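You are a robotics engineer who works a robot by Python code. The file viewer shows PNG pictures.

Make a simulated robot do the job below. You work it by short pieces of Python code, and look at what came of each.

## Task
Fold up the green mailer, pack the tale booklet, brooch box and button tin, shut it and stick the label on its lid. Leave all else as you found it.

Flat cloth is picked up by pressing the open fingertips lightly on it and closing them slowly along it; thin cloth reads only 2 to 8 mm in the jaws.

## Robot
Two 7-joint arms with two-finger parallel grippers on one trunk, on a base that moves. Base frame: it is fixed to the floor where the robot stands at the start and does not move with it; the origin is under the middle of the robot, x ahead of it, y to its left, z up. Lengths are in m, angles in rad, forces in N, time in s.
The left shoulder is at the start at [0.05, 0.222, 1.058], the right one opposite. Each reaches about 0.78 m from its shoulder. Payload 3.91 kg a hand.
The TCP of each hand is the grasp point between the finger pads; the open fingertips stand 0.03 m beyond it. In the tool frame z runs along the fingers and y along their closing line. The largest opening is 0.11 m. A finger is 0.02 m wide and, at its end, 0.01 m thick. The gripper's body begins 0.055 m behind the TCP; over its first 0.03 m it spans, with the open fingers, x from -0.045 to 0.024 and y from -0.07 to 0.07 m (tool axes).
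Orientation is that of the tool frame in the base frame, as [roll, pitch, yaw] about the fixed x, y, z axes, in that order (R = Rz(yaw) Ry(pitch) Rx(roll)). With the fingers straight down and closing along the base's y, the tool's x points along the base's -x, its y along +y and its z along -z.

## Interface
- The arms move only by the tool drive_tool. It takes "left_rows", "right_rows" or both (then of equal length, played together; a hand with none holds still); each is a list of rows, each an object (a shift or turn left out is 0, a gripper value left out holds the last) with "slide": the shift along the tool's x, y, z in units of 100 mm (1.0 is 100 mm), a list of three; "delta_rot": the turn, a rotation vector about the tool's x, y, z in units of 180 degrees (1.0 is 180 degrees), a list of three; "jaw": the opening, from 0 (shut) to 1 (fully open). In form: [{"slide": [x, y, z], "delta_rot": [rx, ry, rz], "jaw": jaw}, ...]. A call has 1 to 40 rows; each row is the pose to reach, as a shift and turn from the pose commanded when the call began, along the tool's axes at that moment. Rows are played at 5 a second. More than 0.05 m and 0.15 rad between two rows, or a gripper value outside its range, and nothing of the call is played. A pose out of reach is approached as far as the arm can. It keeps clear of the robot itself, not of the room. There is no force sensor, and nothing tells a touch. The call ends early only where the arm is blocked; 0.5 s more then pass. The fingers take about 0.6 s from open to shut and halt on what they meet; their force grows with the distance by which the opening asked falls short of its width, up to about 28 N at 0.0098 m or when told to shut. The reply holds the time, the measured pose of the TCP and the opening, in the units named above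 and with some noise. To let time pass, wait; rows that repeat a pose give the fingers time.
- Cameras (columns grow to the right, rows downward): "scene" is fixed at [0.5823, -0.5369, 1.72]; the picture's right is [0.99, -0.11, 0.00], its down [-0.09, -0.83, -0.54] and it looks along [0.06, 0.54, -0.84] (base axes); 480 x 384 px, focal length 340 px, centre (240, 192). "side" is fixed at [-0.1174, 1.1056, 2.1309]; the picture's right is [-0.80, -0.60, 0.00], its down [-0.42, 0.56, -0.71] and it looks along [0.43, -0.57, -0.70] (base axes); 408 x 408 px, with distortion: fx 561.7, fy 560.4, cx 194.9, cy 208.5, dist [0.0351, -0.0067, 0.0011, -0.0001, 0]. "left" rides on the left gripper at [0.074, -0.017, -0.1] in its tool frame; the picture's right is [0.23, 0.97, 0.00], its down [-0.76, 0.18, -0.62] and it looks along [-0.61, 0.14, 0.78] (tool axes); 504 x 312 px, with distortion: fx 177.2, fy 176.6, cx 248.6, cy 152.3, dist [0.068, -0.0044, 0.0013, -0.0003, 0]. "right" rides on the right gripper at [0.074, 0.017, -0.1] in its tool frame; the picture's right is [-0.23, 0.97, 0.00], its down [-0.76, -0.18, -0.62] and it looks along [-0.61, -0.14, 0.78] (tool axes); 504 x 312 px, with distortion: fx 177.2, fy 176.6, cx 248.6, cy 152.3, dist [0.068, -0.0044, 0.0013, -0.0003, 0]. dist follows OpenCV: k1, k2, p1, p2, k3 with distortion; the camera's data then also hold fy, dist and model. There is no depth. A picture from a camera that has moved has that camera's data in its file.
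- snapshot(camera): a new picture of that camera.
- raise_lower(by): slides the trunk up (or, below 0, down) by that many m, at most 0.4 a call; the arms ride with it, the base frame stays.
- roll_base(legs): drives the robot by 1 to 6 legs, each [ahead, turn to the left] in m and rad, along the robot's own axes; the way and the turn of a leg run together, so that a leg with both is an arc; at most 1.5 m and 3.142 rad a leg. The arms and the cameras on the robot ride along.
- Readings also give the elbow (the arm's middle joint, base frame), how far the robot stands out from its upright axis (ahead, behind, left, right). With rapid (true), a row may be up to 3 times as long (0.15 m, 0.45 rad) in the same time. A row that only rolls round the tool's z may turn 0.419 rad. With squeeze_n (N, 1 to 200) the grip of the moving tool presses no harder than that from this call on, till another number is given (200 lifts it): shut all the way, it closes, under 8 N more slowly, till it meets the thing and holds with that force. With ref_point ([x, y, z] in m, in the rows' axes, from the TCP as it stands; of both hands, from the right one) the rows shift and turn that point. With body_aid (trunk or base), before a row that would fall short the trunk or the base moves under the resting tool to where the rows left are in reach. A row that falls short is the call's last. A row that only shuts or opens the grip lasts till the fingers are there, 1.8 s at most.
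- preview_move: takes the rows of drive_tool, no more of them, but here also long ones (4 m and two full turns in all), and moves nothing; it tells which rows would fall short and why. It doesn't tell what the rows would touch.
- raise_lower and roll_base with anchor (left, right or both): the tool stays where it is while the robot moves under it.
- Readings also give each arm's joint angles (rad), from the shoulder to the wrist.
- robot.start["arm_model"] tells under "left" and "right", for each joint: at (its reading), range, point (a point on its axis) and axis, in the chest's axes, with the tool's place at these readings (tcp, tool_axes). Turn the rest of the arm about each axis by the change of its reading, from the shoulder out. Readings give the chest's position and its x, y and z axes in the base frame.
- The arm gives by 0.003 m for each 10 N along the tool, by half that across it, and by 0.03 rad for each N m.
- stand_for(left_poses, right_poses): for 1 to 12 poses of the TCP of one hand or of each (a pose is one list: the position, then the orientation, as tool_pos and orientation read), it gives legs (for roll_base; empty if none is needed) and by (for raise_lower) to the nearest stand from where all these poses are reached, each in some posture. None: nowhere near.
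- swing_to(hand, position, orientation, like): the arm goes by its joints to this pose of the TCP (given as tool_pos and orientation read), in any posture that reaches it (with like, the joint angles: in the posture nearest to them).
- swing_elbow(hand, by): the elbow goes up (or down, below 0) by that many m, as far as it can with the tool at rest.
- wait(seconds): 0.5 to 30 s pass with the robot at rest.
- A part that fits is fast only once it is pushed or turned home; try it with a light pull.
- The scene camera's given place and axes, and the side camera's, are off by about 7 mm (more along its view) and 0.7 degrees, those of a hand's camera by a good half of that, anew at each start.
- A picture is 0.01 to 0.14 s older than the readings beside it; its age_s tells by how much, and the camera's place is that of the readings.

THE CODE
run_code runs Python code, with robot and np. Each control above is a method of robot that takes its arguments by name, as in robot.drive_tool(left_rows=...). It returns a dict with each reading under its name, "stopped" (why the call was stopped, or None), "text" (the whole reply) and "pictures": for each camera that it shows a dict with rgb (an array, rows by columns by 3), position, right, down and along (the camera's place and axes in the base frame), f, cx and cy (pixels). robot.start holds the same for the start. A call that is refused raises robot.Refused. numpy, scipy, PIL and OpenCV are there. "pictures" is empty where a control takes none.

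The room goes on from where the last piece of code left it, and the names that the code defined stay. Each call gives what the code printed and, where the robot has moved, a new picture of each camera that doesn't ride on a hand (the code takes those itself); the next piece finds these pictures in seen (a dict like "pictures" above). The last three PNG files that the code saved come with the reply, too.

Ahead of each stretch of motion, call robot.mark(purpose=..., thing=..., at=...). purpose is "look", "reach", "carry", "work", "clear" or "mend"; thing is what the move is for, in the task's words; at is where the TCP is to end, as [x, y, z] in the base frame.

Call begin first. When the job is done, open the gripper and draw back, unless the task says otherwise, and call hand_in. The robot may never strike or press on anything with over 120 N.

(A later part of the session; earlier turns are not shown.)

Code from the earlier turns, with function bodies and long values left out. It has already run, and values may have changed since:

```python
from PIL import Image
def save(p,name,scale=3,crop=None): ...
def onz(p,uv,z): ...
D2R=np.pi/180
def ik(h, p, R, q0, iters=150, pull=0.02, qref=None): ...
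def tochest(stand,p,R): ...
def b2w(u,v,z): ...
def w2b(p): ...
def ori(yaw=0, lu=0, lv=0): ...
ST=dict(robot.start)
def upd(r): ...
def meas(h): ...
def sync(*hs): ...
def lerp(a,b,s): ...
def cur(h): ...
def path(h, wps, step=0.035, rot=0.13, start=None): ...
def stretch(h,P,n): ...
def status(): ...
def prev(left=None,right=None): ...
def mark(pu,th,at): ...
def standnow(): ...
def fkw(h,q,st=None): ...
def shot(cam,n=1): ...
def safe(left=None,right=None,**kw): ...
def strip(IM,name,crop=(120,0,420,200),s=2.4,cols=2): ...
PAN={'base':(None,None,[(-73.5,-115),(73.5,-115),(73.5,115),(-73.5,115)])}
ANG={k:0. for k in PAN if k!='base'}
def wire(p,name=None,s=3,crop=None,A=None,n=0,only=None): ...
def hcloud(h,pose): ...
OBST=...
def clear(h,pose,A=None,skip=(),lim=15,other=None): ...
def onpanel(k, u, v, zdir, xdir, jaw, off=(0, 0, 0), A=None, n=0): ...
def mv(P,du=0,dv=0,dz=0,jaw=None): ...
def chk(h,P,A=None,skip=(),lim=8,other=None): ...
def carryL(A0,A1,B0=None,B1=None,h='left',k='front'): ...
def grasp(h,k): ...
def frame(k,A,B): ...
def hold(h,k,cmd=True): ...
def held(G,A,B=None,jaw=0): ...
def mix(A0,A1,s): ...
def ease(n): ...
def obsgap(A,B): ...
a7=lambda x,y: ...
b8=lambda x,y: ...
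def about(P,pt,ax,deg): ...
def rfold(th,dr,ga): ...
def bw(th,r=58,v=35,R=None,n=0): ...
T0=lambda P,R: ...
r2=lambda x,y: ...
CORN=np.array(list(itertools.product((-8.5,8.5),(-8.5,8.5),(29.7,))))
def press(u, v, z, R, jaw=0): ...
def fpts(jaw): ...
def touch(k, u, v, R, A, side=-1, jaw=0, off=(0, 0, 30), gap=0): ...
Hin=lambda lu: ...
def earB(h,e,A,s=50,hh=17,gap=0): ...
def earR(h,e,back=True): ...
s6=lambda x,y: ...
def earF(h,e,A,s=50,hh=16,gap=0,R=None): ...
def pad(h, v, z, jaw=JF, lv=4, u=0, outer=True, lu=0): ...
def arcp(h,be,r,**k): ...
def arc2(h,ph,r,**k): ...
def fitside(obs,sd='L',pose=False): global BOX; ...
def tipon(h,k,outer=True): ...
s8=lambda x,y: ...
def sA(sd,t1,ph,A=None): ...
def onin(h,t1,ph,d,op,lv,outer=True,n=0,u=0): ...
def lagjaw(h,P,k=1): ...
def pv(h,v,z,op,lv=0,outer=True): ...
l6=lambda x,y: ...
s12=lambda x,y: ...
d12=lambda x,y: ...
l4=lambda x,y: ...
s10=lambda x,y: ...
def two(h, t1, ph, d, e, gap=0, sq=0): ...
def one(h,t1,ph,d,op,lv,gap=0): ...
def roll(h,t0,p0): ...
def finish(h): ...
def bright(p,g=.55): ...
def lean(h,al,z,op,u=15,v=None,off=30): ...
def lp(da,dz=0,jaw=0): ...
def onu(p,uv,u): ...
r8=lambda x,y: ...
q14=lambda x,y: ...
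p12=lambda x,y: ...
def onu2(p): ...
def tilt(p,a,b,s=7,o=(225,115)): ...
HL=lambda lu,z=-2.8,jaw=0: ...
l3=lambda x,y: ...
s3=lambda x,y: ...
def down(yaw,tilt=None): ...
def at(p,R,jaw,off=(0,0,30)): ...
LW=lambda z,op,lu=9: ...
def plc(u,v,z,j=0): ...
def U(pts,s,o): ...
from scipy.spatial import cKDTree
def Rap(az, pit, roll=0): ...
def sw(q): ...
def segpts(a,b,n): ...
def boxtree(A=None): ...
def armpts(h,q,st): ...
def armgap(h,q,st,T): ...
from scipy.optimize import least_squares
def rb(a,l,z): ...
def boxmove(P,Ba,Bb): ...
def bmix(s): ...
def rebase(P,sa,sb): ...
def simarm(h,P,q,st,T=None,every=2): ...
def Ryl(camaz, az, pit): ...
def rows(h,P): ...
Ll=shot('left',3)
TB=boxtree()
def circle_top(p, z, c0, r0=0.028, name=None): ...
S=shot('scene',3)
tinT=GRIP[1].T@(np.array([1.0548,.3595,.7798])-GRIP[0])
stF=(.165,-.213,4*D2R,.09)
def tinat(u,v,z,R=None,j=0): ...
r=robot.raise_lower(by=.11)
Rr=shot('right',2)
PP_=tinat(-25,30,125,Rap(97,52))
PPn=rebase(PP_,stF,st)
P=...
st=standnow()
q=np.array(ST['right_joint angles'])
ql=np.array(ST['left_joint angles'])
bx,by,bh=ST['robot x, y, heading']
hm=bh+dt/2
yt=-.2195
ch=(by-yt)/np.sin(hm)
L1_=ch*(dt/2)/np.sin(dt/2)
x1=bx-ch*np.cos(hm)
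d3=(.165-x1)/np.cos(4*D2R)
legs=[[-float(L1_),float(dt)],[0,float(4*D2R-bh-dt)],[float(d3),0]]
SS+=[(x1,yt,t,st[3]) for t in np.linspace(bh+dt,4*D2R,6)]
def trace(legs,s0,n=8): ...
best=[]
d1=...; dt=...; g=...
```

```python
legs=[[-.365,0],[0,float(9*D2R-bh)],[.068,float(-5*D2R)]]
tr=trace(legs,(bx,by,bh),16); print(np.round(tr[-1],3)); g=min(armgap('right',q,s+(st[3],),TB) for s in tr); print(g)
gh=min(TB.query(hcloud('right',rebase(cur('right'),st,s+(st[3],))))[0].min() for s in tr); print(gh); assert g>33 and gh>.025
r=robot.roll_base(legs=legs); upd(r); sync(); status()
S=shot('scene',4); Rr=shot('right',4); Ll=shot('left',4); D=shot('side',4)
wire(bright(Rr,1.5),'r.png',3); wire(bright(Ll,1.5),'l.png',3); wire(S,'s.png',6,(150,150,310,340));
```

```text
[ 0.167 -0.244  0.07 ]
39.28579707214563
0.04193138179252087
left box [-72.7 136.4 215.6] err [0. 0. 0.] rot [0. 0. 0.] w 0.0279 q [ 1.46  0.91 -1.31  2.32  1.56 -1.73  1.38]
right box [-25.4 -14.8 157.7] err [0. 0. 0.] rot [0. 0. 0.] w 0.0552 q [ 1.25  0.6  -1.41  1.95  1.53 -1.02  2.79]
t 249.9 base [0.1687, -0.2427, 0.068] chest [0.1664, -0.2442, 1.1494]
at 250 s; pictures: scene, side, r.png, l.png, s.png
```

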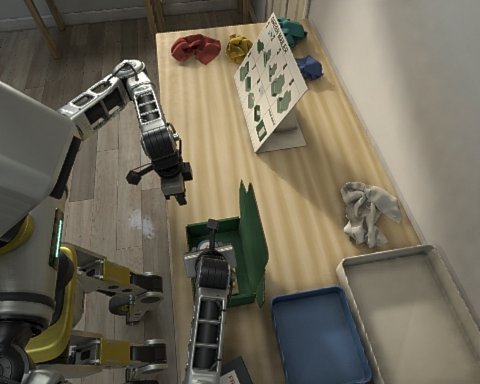

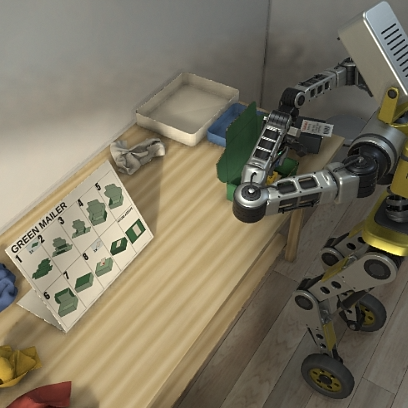

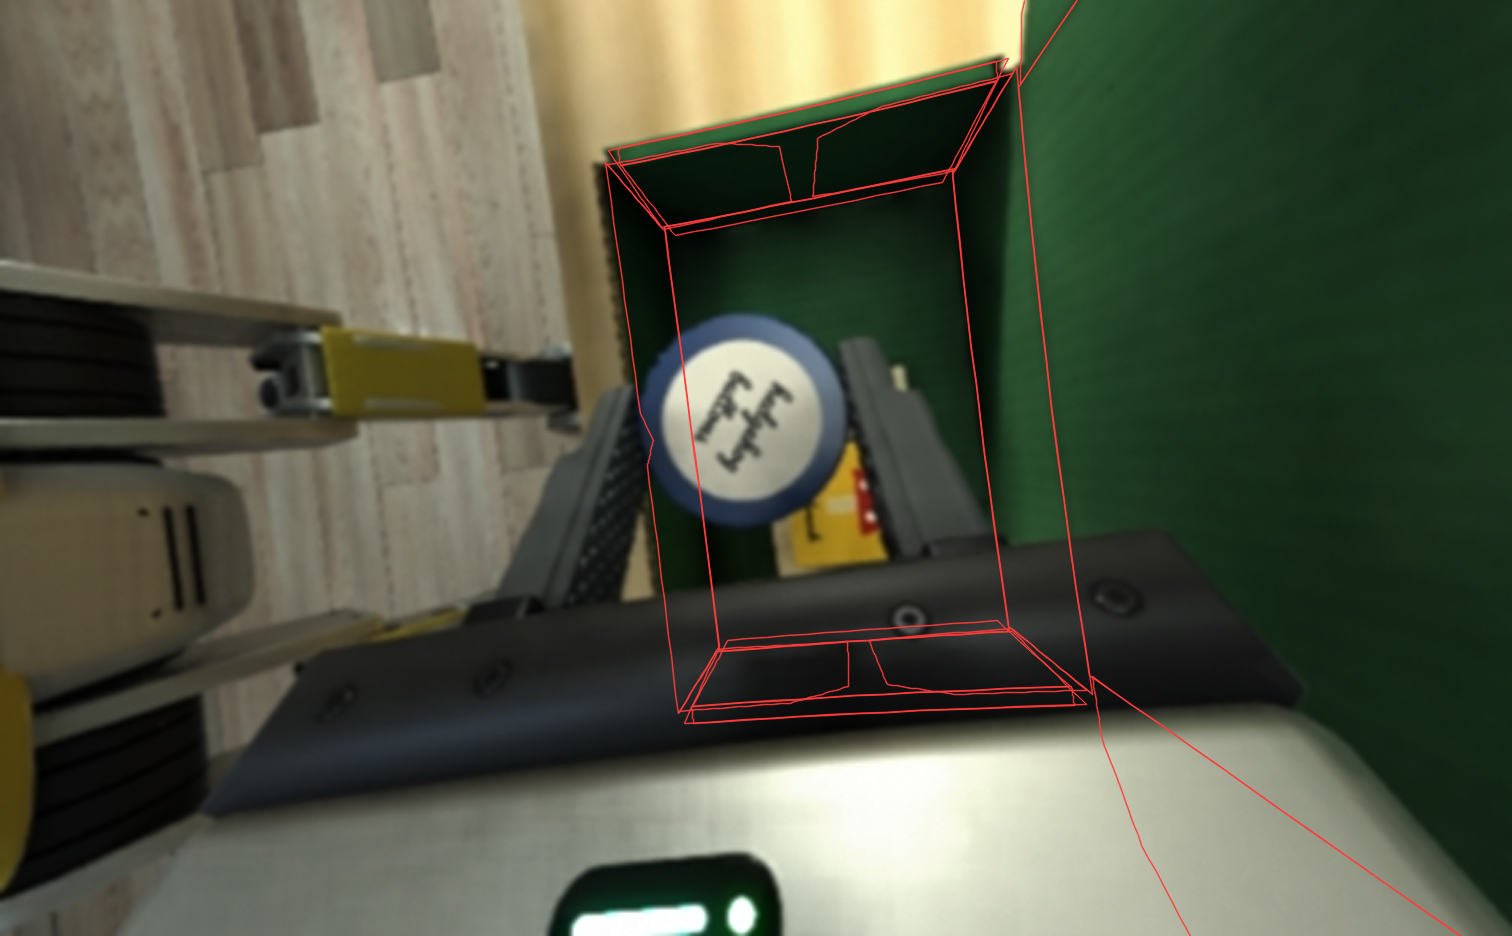

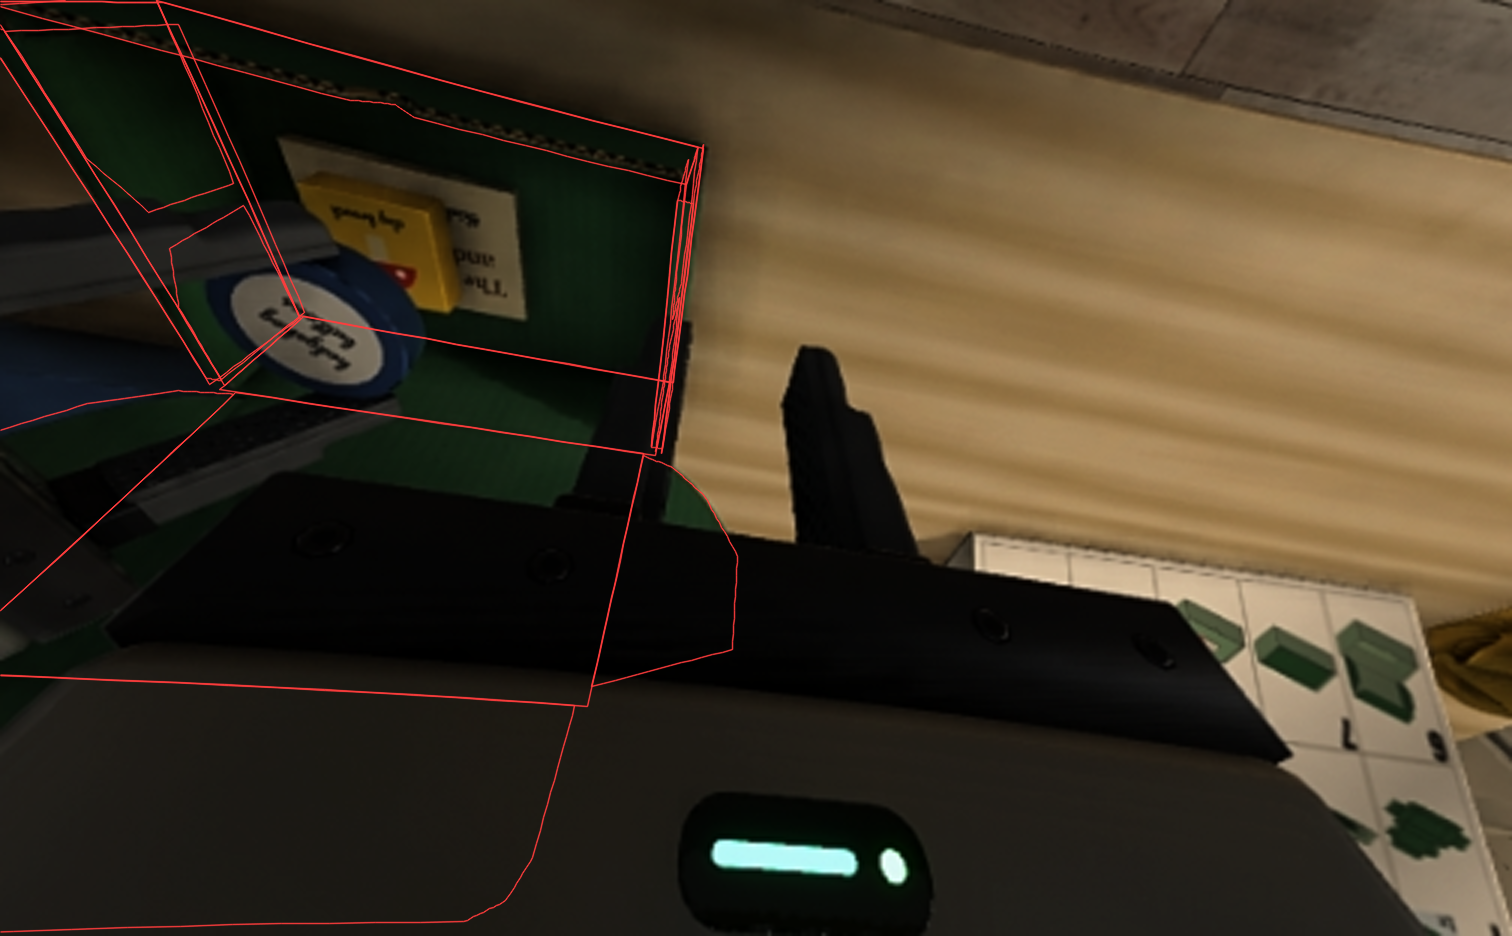

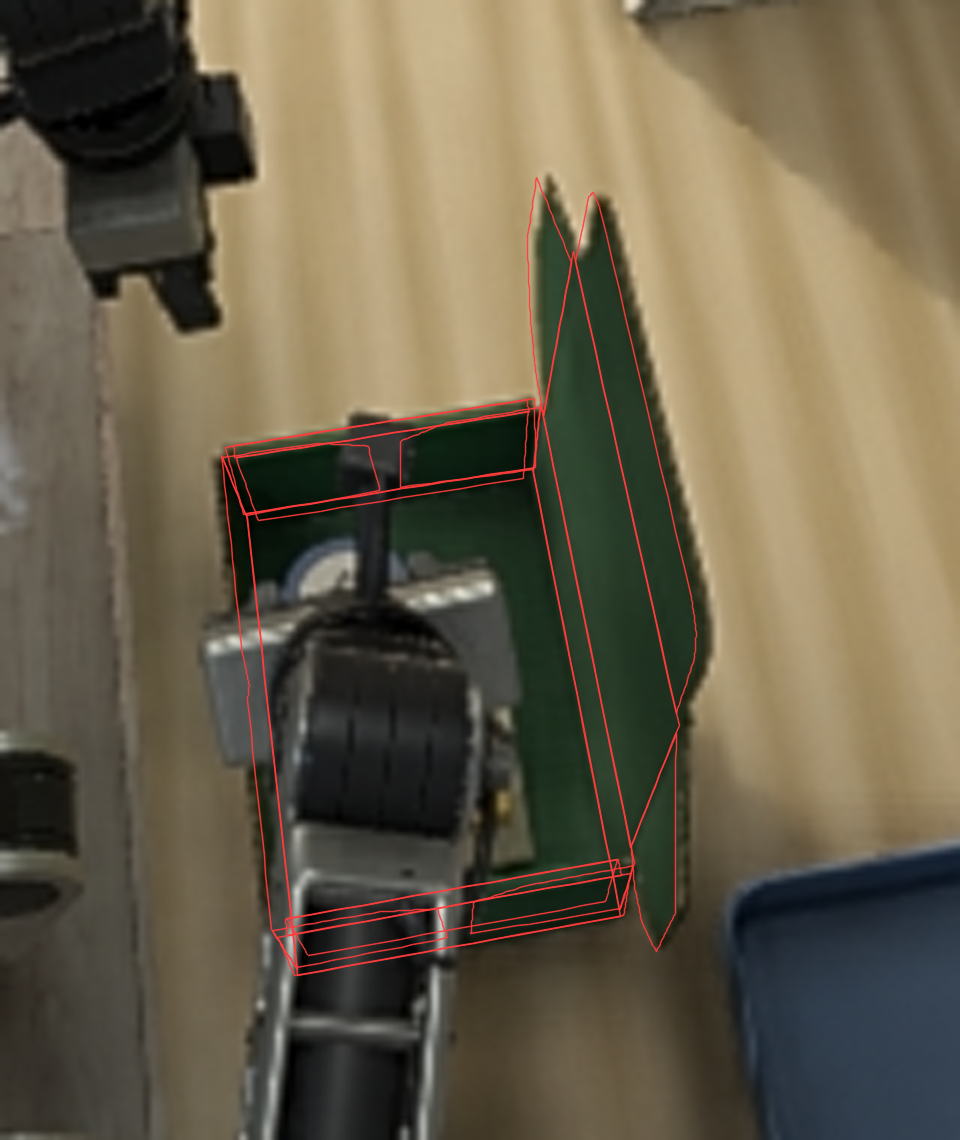

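```python
print('booklet edge',[w2b(x).round(1) for x in onz(Ll,U([[514,194],[526,320],[278,138]],3,(0,0)),.792)])
for k in('back','lid','tuck','wL','wR','front','sideL','stripL','inL'): print(k,PAN[k][0],PAN[k][1],np.round(np.array(PAN[k][2],float),1).tolist(),PAN[k][3:])
print(CORN)
```

```text
booklet edge [array([-34.4,  23.4,  12.2]), array([38.7, 22.9, 12.2]), array([-34. , -80.9,  12.2])]
back base ((73.5, 0), (0, -1, 0)) [[73.5, -112.5], [145.5, -112.5], [145.5, 112.5], [73.5, 112.5]] ()
lid back ((145.5, 0), (0, -1, 0)) [[145.5, -105.5], [289.0, -105.5], [289.0, 105.5], [145.5, 105.5]] ()
tuck lid ((289, 0), (0, -1, 0)) [[289.0, -100.5], [338.0, -99.0], [349.0, -94.0], [354.0, -83.0], [354.0, 83.0], [349.0, 94.0], [338.0, 99.0], [289.0, 100.5]] ()
wL lid ((0, 105.5), (1, 0, 0)) [[147.0, 105.5], [153.0, 124.0], [172.0, 145.0], [209.4, 166.0], [260.0, 165.5], [281.0, 105.5]] ()
wR lid ((0, -105.5), (-1, 0, 0)) [[147.0, -105.5], [153.0, -124.0], [172.0, -145.0], [209.4, -166.0], [260.0, -165.5], [281.0, -105.5]] ()
front base ((-73.5, 0), (0, 1, 0)) [[-73.5, -112.5], [-144.0, -112.5], [-144.0, -11.0], [-133.5, 0.0], [-144.0, 11.0], [-144.0, 112.5], [-73.5, 112.5]] ()
sideL base ((0, 115), (1, 0, 0)) [[-75.0, 115.0], [-75.0, 186.3], [75.0, 186.3], [75.0, 115.0]] ()
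stripL sideL ((0, 186.3), (1, 0, 0)) [[-71.0, 186.3], [-71.0, 193.0], [71.0, 193.0], [71.0, 186.3]] ()
inL stripL ((0, 193), (1, 0, 0)) [[-70.5, 193.0], [-67.7, 261.2], [67.7, 261.2], [70.5, 193.0]] ()
[[-8.5 -8.5 29.7]
 [-8.5  8.5 29.7]
 [ 8.5 -8.5 29.7]
 [ 8.5  8.5 29.7]]
at 250 s; pictures: none, as the robot has not moved
```

```python
ANG['front']=84.7; ANG['back']=86.5
TL=22*D2R
def W1(h,A,jaw=0,back=0):
    sg=1 if h=='left' else -1
    return onpanel('wL' if sg>0 else 'wR',243,sg*141.5,(-np.cos(TL),-sg*np.sin(TL),0),(0,sg,0),jaw,(0,0,30+back),A)
RP=Rap(94.3,54)
PR=path('right',[tinat(-3,42,92)+(.03,),tinat(0,54,45)+(.028,),tinat(.3,55.5,14)+(.016,),tinat(.3,55.5,3.6)+(.006,)])
LA_=W1('left',ANG,26/110,50); print(w2b(LA_[0]))
c=cur('left'); PL=path('left',[(b2w(-35,190,262),lerp(c,LA_,.4)[1],LA_[2]),(b2w(40,195,272),lerp(c,LA_,.8)[1],LA_[2]),LA_],rot=.145)
print(len(PR),len(PL)); n=max(len(PR),len(PL)); PR=stretch('right',PR,n); PL=stretch('left',PL,n)
chk('right',[(x[0],x[1],.5) for x in PR],lim=9,other=PL); chk('left',PL,lim=20,other=PR); prev(PL,PR)
# brooch box and booklet against the hand
BRO=np.array([b2w(a,b,32) for a in np.linspace(-25,31,8) for b in np.linspace(-70,-10,8)]); print(cKDTree(hcloud('right',(PR[-1][0],PR[-1][1],.6))).query(BRO)[0].min())
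```

```text
[ 91.5413 171.4082 244.5205]
8 11
right 9 ['f+/base 7', 'f-/base 7', 'table 8']
right 10 ['f+/base 3', 'f-/base 3', 'table 4']
every row is in reach
0.024634735099992255
at 250 s; pictures: scene, side
```

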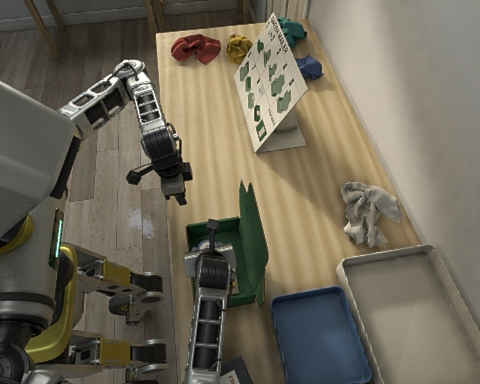

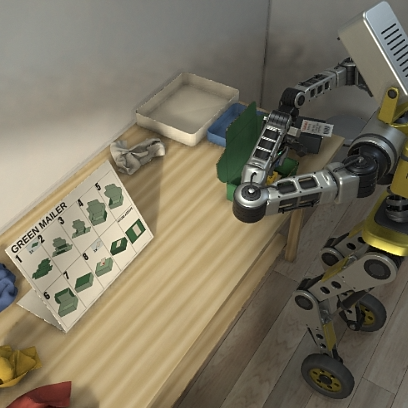

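```python
RP=Rap(94.3,52.5)
PR=stretch('right',path('right',[tinat(-3,42,92)+(.03,),tinat(0,54,45)+(.028,),tinat(.3,55.5,14)+(.016,),tinat(.3,55.5,3.4)+(.006,)]),len(PL))
mark('carry','button tin',PR[-1][0]); safe(PL,PR)
p,R=meas('right'); print('tin base',w2b(p+R@tinT))
S=shot('scene',4); Rr=shot('right',4); Ll=shot('left',4); D=shot('side',4)
save(bright(Rr,1.5),'r.png',3); wire(bright(Ll,1.5),'l.png',3); wire(S,'s.png',6,(150,150,310,340));
```

```text
left box [ 90.4 172.1 243.7] err [-1.1  0.7 -0.8] rot [ 0.   0.2 -0.1] w 0.0261 q [ 1.4   0.78 -1.15  1.46  1.77 -1.68 -0.81]
right box [ 0.3 44.9 34.7] err [0.9 1.3 0.7] rot [ 0.1 -0.1 -0.1] w 0.0552 q [ 1.06  0.35 -1.54  1.59  1.35 -0.82  2.71]
t 252.5 base [0.169, -0.2426, 0.068] chest [0.1674, -0.2429, 1.1519]
tin base [ 1.2429 56.8302  4.0917]
at 252 s; pictures: scene, side, r.png, l.png, s.png
```

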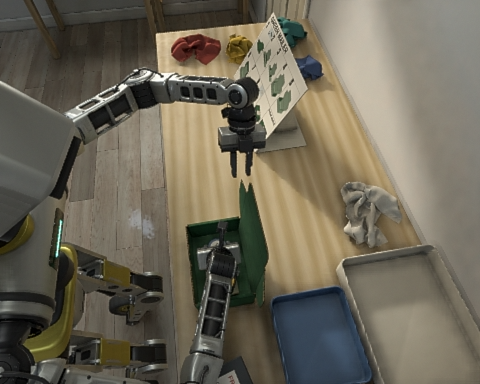

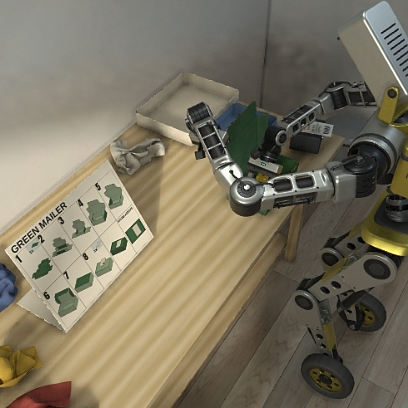

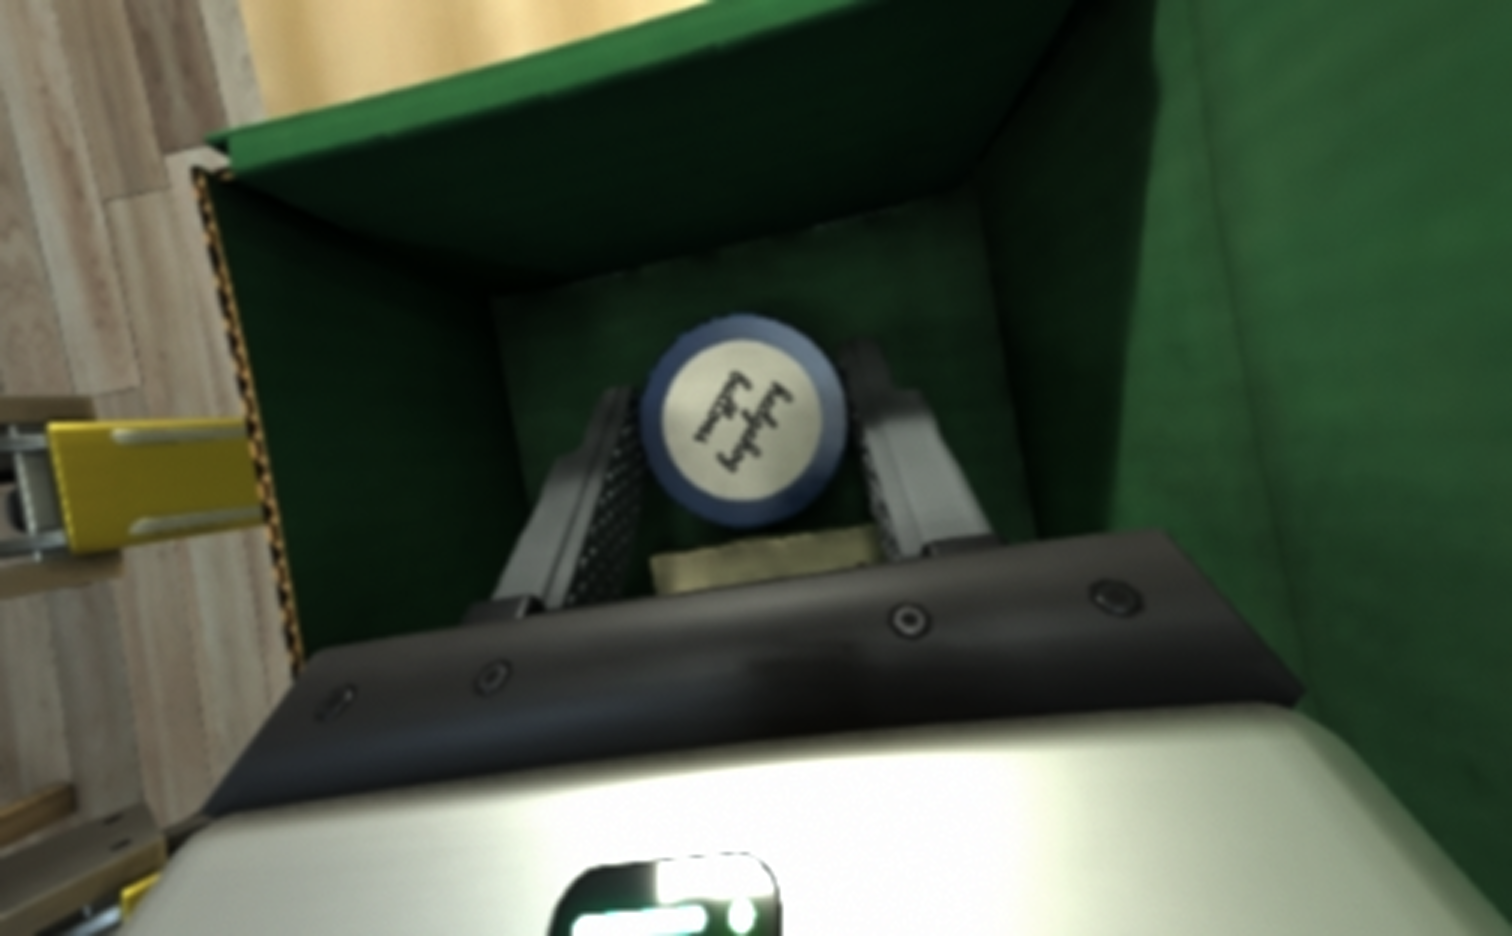

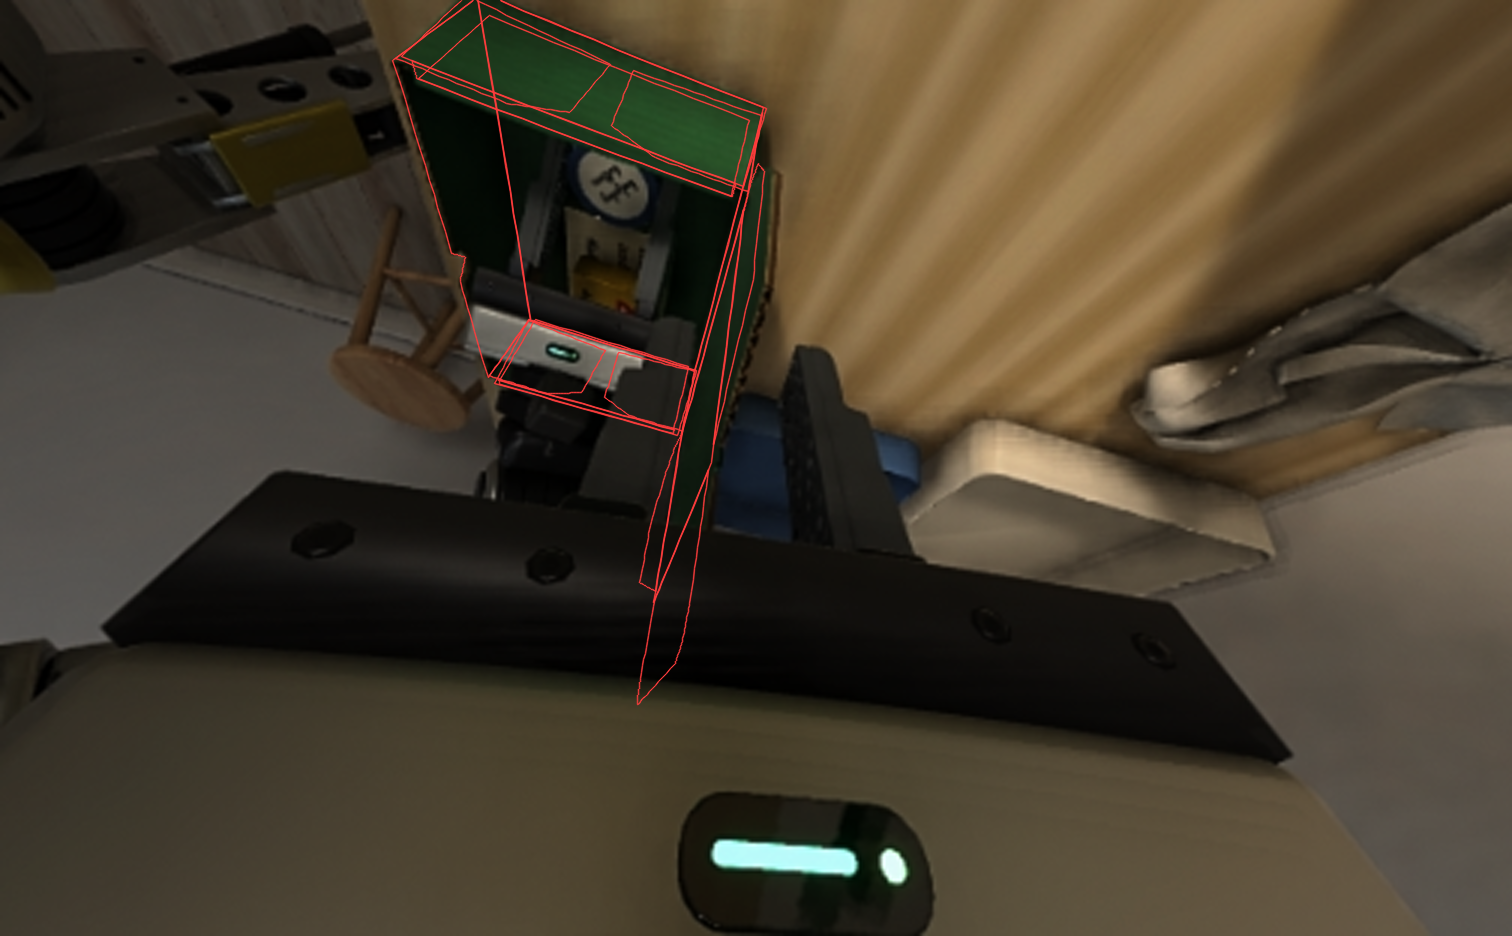

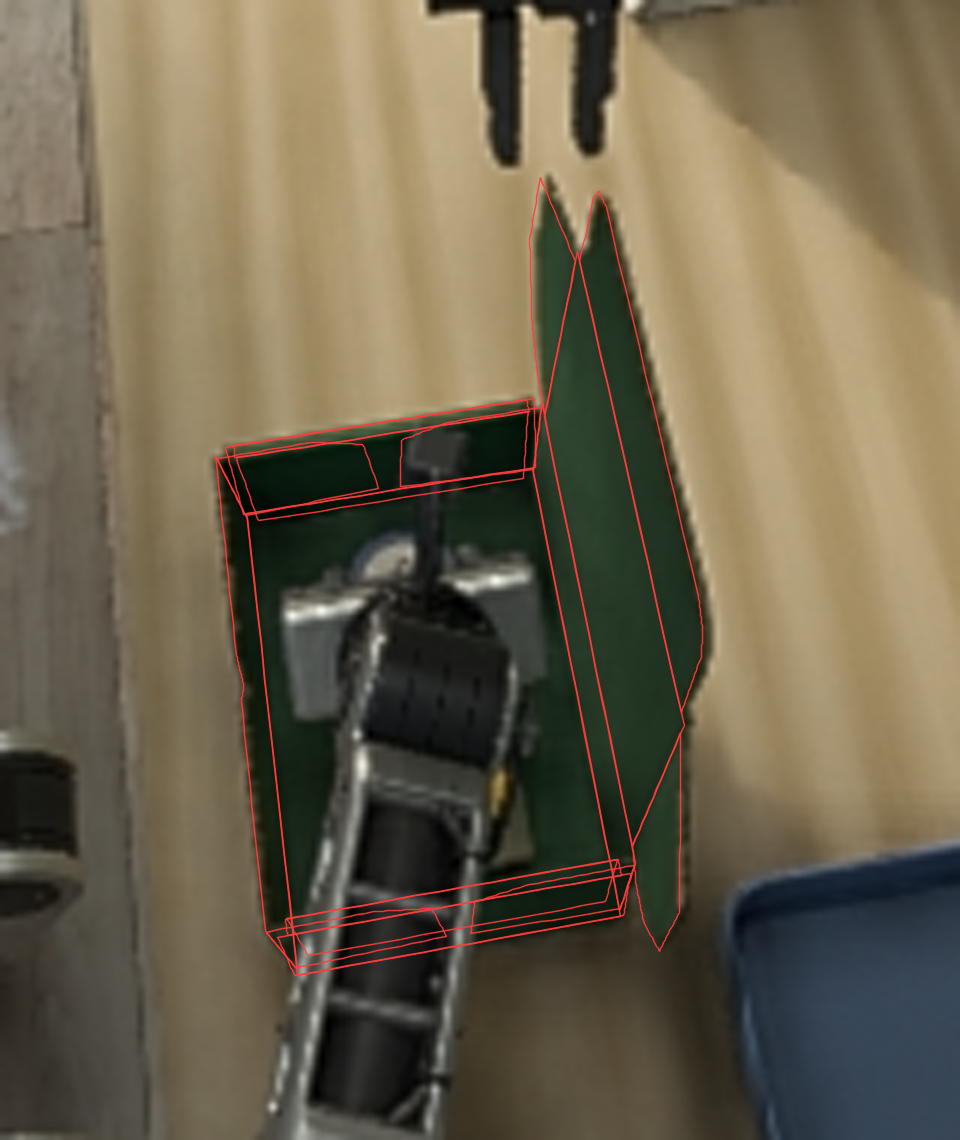

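```python
ANG['wL']=0.; ANG['lid']=-2.5
c=cur('right'); j=68/110; c=(c[0]+[0,0,-.0012],c[1],0)
RA_=W1('right',ANG,26/110,50); print(w2b(RA_[0]))
c2=(c[0],c[1],j)
def Rmid(yaw,lv): return ori(yaw,0,lv)
PR=path('right',[(c[0]+b2w(-1,-8,20)-b2w(0,0,0),c[1],j,.02),(b2w(-8,5,135),Rap(92,60),j,.04),(b2w(-30,-70,200),Rmid(-55,15),.5),(b2w(-25,-170,250),Rmid(0,10),.35),(b2w(25,-200,270),Rmid(60,15),RA_[2]),(mv(RA_,-15,-8,15)[0],Rmid(88,20),RA_[2]),RA_+(.025,)],start=c2,rot=.147,step=.04)
print(len(PR)); chk('right',PR,lim=8,other=[cur('left')]); TB=boxtree(); q=simarm('right',PR,np.array(ST['right_joint angles']),standnow(),every=4)
mark('clear','button tin',b2w(-8,5,135)); safe(None,[c,c2],quiet=True)
mark('reach','lid wings',W1('right',ANG)[0]); safe(None,PR)
S=shot('scene',4); Rr=shot('right',4); Ll=shot('left',4); D=shot('side',4)
wire(bright(Rr,1.5),'r.png',3); save(bright(Ll,1.5),'l.png',3); wire(S,'s.png',6,(150,150,310,340));
```

```text
[  84.6878 -170.5084  245.2721]
27
0 [ 0.563 -0.149  0.831] [ 0.99  0.38 -1.4   1.64  1.29 -0.94  2.7 ] 0.0 elb [ 0.48 -0.54  1.  ] d 0.428 arm box/card 44 493 hand card 363 xmax 0.637 zmin 0.801
4 [ 0.553 -0.206  0.937] [ 0.98  0.39 -1.04  1.9   1.25 -1.55  2.67] 0.0 elb [ 0.48 -0.54  1.  ] d 0.374 arm box/card 76 550 hand card 438 xmax 0.629 zmin 0.902
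8 [ 0.543 -0.268  0.985] [ 1.36  0.58 -1.27  2.01  1.53 -1.56  2.24] 0.0 elb [ 0.5  -0.59  1.1 ] d 0.348 arm box/card 126 598 hand card 509 xmax 0.611 zmin 0.949
12 [ 0.55  -0.327  1.015] [ 1.59  0.77 -1.42  2.04  1.72 -1.52  1.56] 0.0 elb [ 0.47 -0.64  1.16] d 0.340 arm box/card 161 646 hand card 571 xmax 0.606 zmin 0.979
16 [ 0.568 -0.364  1.035] [ 1.71  0.87 -1.5   2.    1.8  -1.51  0.86] 0.0 elb [ 0.45 -0.66  1.18] d 0.349 arm box/card 186 677 hand card 609 xmax 0.623 zmin 1.000
20 [ 0.596 -0.378  1.046] [ 1.73  0.89 -1.51  1.89  1.85 -1.5   0.16] 0.0 elb [ 0.45 -0.67  1.19] d 0.376 arm box/card 195 689 hand card 624 xmax 0.666 zmin 1.011
24 [ 0.639 -0.364  1.042] [ 1.69  0.81 -1.5   1.7   1.87 -1.46 -0.52] 0.0 elb [ 0.46 -0.65  1.18] d 0.418 arm box/card 180 672 hand card 600 xmax 0.711 zmin 1.010
26 [ 0.663 -0.349  1.025] [ 1.63  0.73 -1.5   1.55  1.9  -1.43 -0.56] 0.0 elb [ 0.48 -0.63  1.17] d 0.447 arm box/card 159 652 hand card 577 xmax 0.740 zmin 0.991
left box [ 90.1 172.  244. ] err [-1.4  0.6 -0.5] rot [ 0.2  0.1 -0. ] w 0.0261 q [ 1.42  0.79 -1.17  1.46  1.78 -1.67 -0.81]
right box [  83.9 -169.5  245.8] err [-0.8  1.   0.5] rot [ 0.2 -0.   0. ] w 0.0262 q [ 1.46  0.7  -1.23  1.54  1.76 -1.57 -0.52]
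t 259.1 base [0.169, -0.2426, 0.068] chest [0.1677, -0.2431, 1.1506]
at 259 s; pictures: scene, side, r.png, l.png, s.png
```

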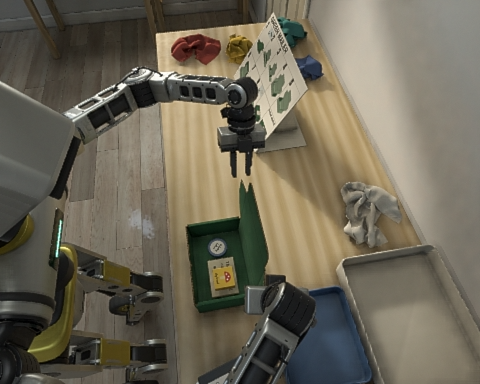

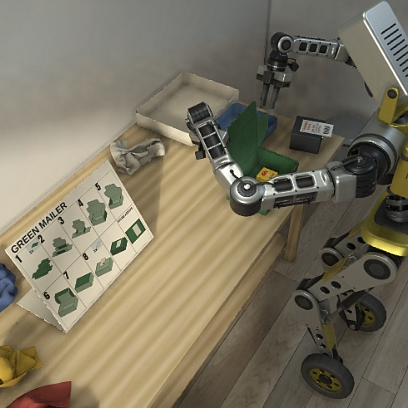

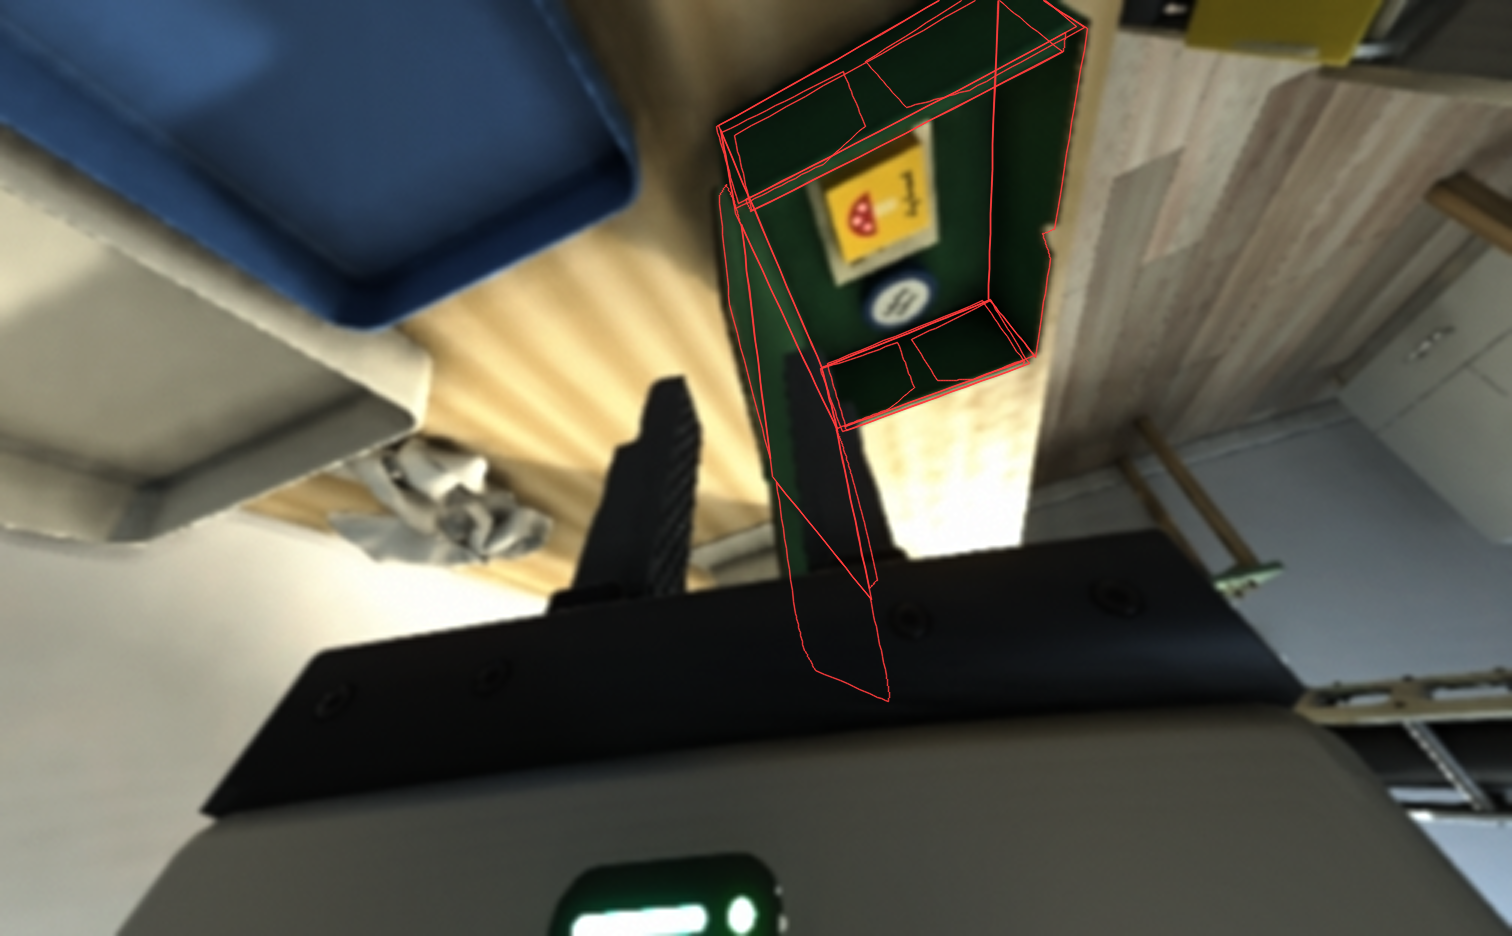

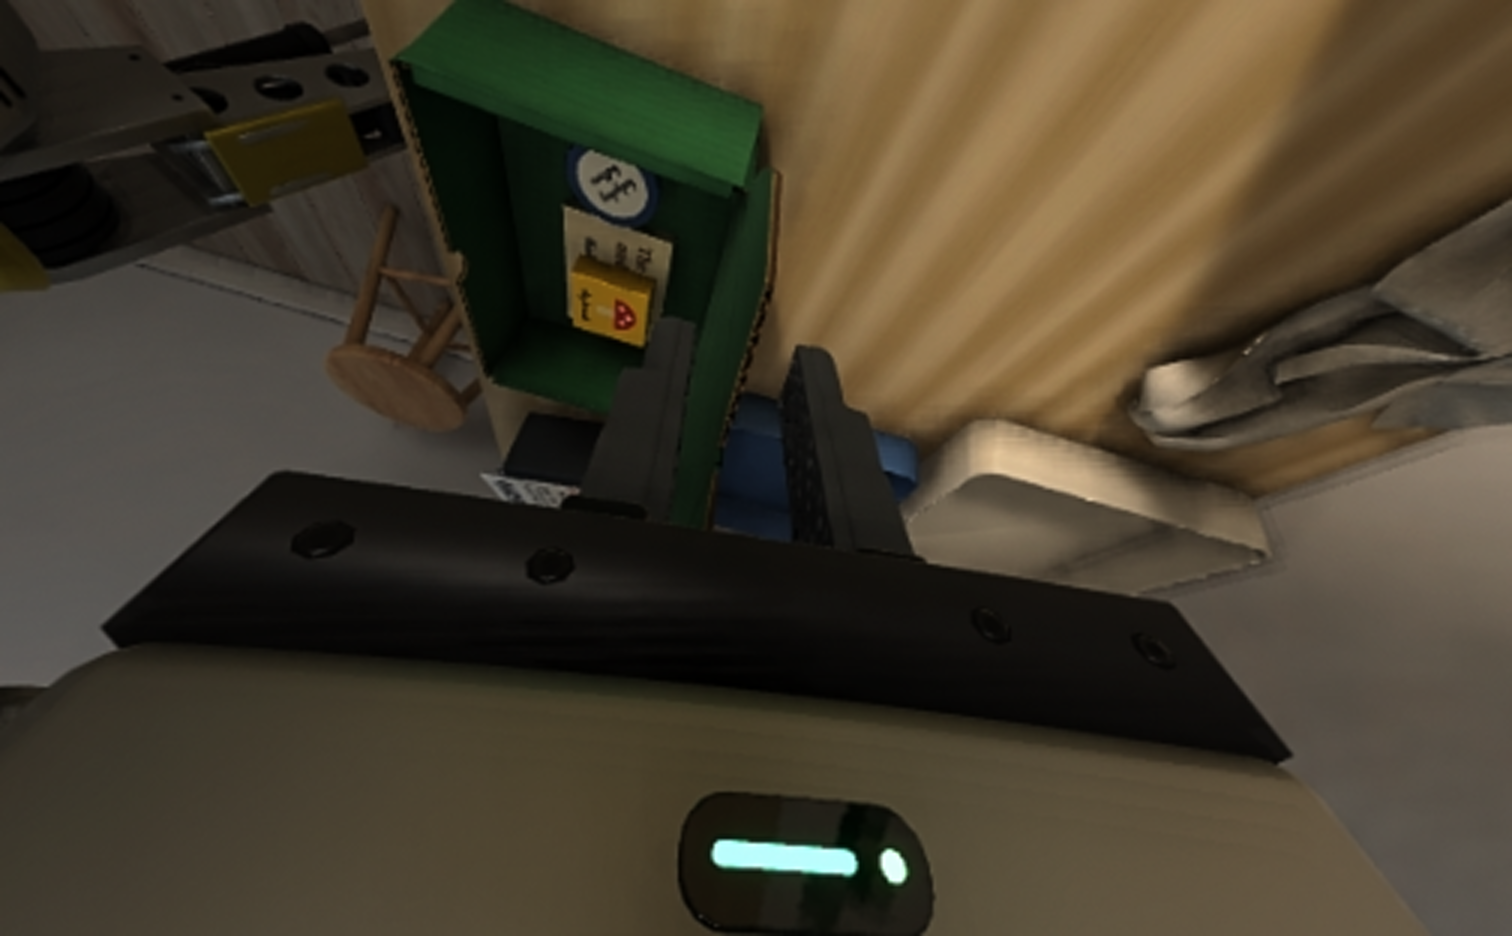

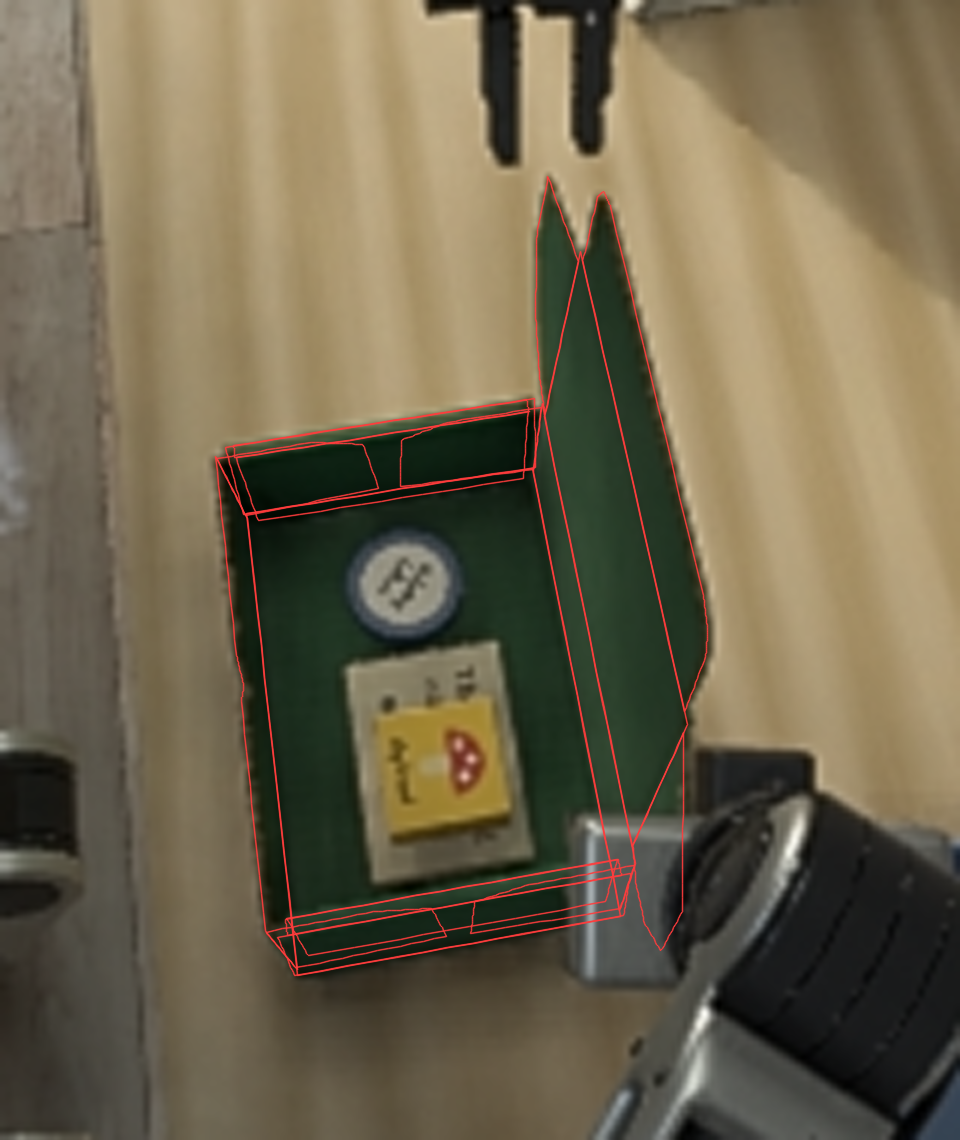

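```python
strip([wire(bright(Ll,1.7),None,8,(215,40,285,185)),wire(bright(Rr,1.7),None,8,(215,45,285,190))],'x.png',None,1,2) if 0 else None
a=wire(bright(Ll,1.7),None,8,(215,40,285,185),only=['wL','lid','tuck']); b=wire(bright(Rr,1.7),None,8,(215,45,285,190),only=['wR','lid','tuck']); Image.fromarray(np.hstack([a,b])).save('x.png')
TB2=55*D2R
def W2(h,A,vc,w,uf=227,nb=.8,jaw=None):
    # rear pad nb behind the lid's back face; leading corner of the front finger at |v|=vc; opening w (mm)
    sg=1 if h=='left' else -1
    return onpanel('lid',uf,sg*(vc+10*np.cos(TB2)),(-np.cos(TB2),-sg*np.sin(TB2),0),(-np.sin(TB2),sg*np.cos(TB2),0),w/110 if jaw is None else jaw,(0,0,30),A,n=w/2-1.2-nb)
AA=lambda **k:{**ANG,**k}
st=standnow(); ql=np.array(ST['left_joint angles']); qr=np.array(ST['right_joint angles'])
for th in(10,40,70,95,106,55):
    A=AA(wL=th,wR=th); a=W1('left',A,.02); b=W1('right',A,.02)
    ql,e1=ik('left',*tochest(st,*a[:2]),ql); qr,e2=ik('right',*tochest(st,*b[:2]),qr)
    print(th,ql.round(2),qr.round(2),round(e1+e2,3),clear('left',a,A,('wL',),14,b),clear('right',b,A,('wR',),14,a))
for th,vc,w in((50,150,34),(90,107,40),(120,84,40),(150,66,26),(178,57,5)):
    A=AA(wL=th,wR=th); a=W2('left',A,vc,w); b=W2('right',A,vc,w)
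    ql,e1=ik('left',*tochest(st,*a[:2]),ql); qr,e2=ik('right',*tochest(st,*b[:2]),qr)
    print(th,ql.round(2),qr.round(2),round(e1+e2,3),clear('left',a,A,(),14,b),clear('right',b,A,(),14,a))
for al,tu in((75,20),(65,60),(55,105),(40,105),(28,105),(20,103),(17,100)):
    A=AA(wL=178,wR=95,lid=180-ANG['back']-al-(180-2*90) if 0 else (180-al)-ANG['back'],tuck=tu); a=W2('left',A,57,5)
    ql,e1=ik('left',*tochest(st,*a[:2]),ql); print(al,round(A['lid']),w2b(a[0]).round(),ql.round(2),round(e1,3),fkw('left',ql,st)[2][3].round(2),clear('left',a,A,('wL','lid'),14))
```

```text
10 [ 1.36  0.82 -1.25  1.57  1.73 -1.51 -0.64] [ 1.4   0.68 -1.3   1.57  1.7  -1.46 -0.51] 0.0 [] []
40 [ 1.39  0.9  -1.3   1.84  1.55 -1.4   0.07] [ 1.44  0.73 -1.37  1.82  1.52 -1.38  0.21] 0.0 [] []
70 [ 1.45  0.83 -1.38  1.98  1.36 -1.47  0.8 ] [ 1.51  0.64 -1.45  1.93  1.34 -1.47  0.94] 0.0 [] []
95 [ 1.53  0.69 -1.47  1.97  1.29 -1.6   1.35] [ 1.58  0.49 -1.53  1.87  1.31 -1.59  1.46] 0.0 [] []
106 [ 1.6   0.61 -1.55  1.92  1.32 -1.63  1.58] [ 1.64  0.41 -1.61  1.81  1.35 -1.61  1.67] 0.0 [] []
55 [ 1.55  0.9  -1.5   1.93  1.5  -1.33  0.45] [ 1.59  0.71 -1.55  1.9   1.48 -1.31  0.6 ] 0.0 [] []
50 [ 1.14  0.99 -1.22  1.43  2.3  -1.27 -1.3 ] [ 1.14  0.9  -1.24  1.51  2.22 -1.16 -1.17] 0.0 ['f-/wL 7'] ['f+/wR 7']
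90 [ 1.1   0.94 -1.18  1.51  2.22 -1.2  -1.19] [ 1.12  0.82 -1.21  1.56  2.14 -1.1  -1.06] 0.0 ['f+/lid 3', 'f+/wL 3', 'f-/wL 3'] ['f-/lid 3', 'f+/wR 3', 'f-/wR 3']
120 [ 1.08  0.89 -1.15  1.53  2.16 -1.17 -1.12] [ 1.11  0.77 -1.19  1.56  2.08 -1.08 -1.  ] 0.0 ['f+/lid 2', 'g+/lid 8', 'f+/wL 2', 'f-/wL 3', 'g+/wL 8'] ['f-/lid 2', 'g-/lid 8', 'f+/wR 3', 'f-/wR 2', 'g-/wR 8']
150 [ 1.07  0.83 -1.12  1.51  2.11 -1.17 -1.09] [ 1.1   0.7  -1.17  1.53  2.03 -1.08 -0.97] 0.0 ['f+/lid 2', 'g+/lid 2', 'f+/wL 2', 'f-/wL 3', 'g+/wL 2'] ['f-/lid 2', 'g-/lid 2', 'f+/wR 3', 'f-/wR 2', 'g-/wR 2']
178 [ 1.06  0.78 -1.09  1.46  2.08 -1.19 -1.08] [ 1.09  0.65 -1.14  1.47  2.01 -1.11 -0.97] 0.0 ['f+/lid 2', 'f-/lid 3', 'g+/lid 2', 'g-/lid 3', 'box/tuck 11', 'f+/wL 2', 'f-/wL 2', 'g+/wL 2', 'g-/wL 3'] ['f+/lid 3', 'f-/lid 2', 'g+/lid 3', 'g-/lid 2', 'box/tuck 11', 'f+/wR 2', 'f-/wR 2', 'g+/wR 2', 'g-/wR 2']
75 18 [ 52.  87. 169.] [ 0.9   0.96 -1.03  1.82  1.91 -0.88 -1.2 ] 0.0 [0.34 0.23 1.04] ['box/tuck 11']
65 28 [ 36.  87. 163.] [ 0.81  1.03 -1.01  1.95  1.82 -0.72 -1.28] 0.0 [0.31 0.24 1.04] []
55 38 [ 21.  87. 154.] [ 0.71  1.09 -1.    2.05  1.73 -0.55 -1.38] 0.0 [0.29 0.24 1.04] []
40 54 [  2.  87. 136.] [ 0.54  1.14 -1.01  2.12  1.63 -0.29 -1.61] 0.0 [0.27 0.25 1.04] []
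28 66 [ -9.  87. 119.] [ 0.2   1.06 -0.75  2.12  1.72 -0.22 -2.04] 0.0 [0.23 0.24 1.  ] ['body/front 13', 'body/sideL 11', 'body/stripL 13']
20 74 [-15.  87. 107.] [-0.11  0.82 -0.41  2.08  1.73 -0.4  -2.37] 0.0 [0.18 0.19 0.94] ['body/front 6', 'body/eFL 7', 'body/sideL 6', 'body/stripL 8', 'body/inL 14']
17 76 [-17.  87. 102.] [-0.2   0.65 -0.25  2.06  1.68 -0.55 -2.48] 0.0 [0.16 0.16 0.91] ['body/front 6', 'body/eFL 6', 'g-/sideL 13', 'body/sideL 4', 'g-/stripL 12', 'body/stripL 6', 'g-/inL 12', 'body/inL 12']
at 259 s; pictures: x.png
```

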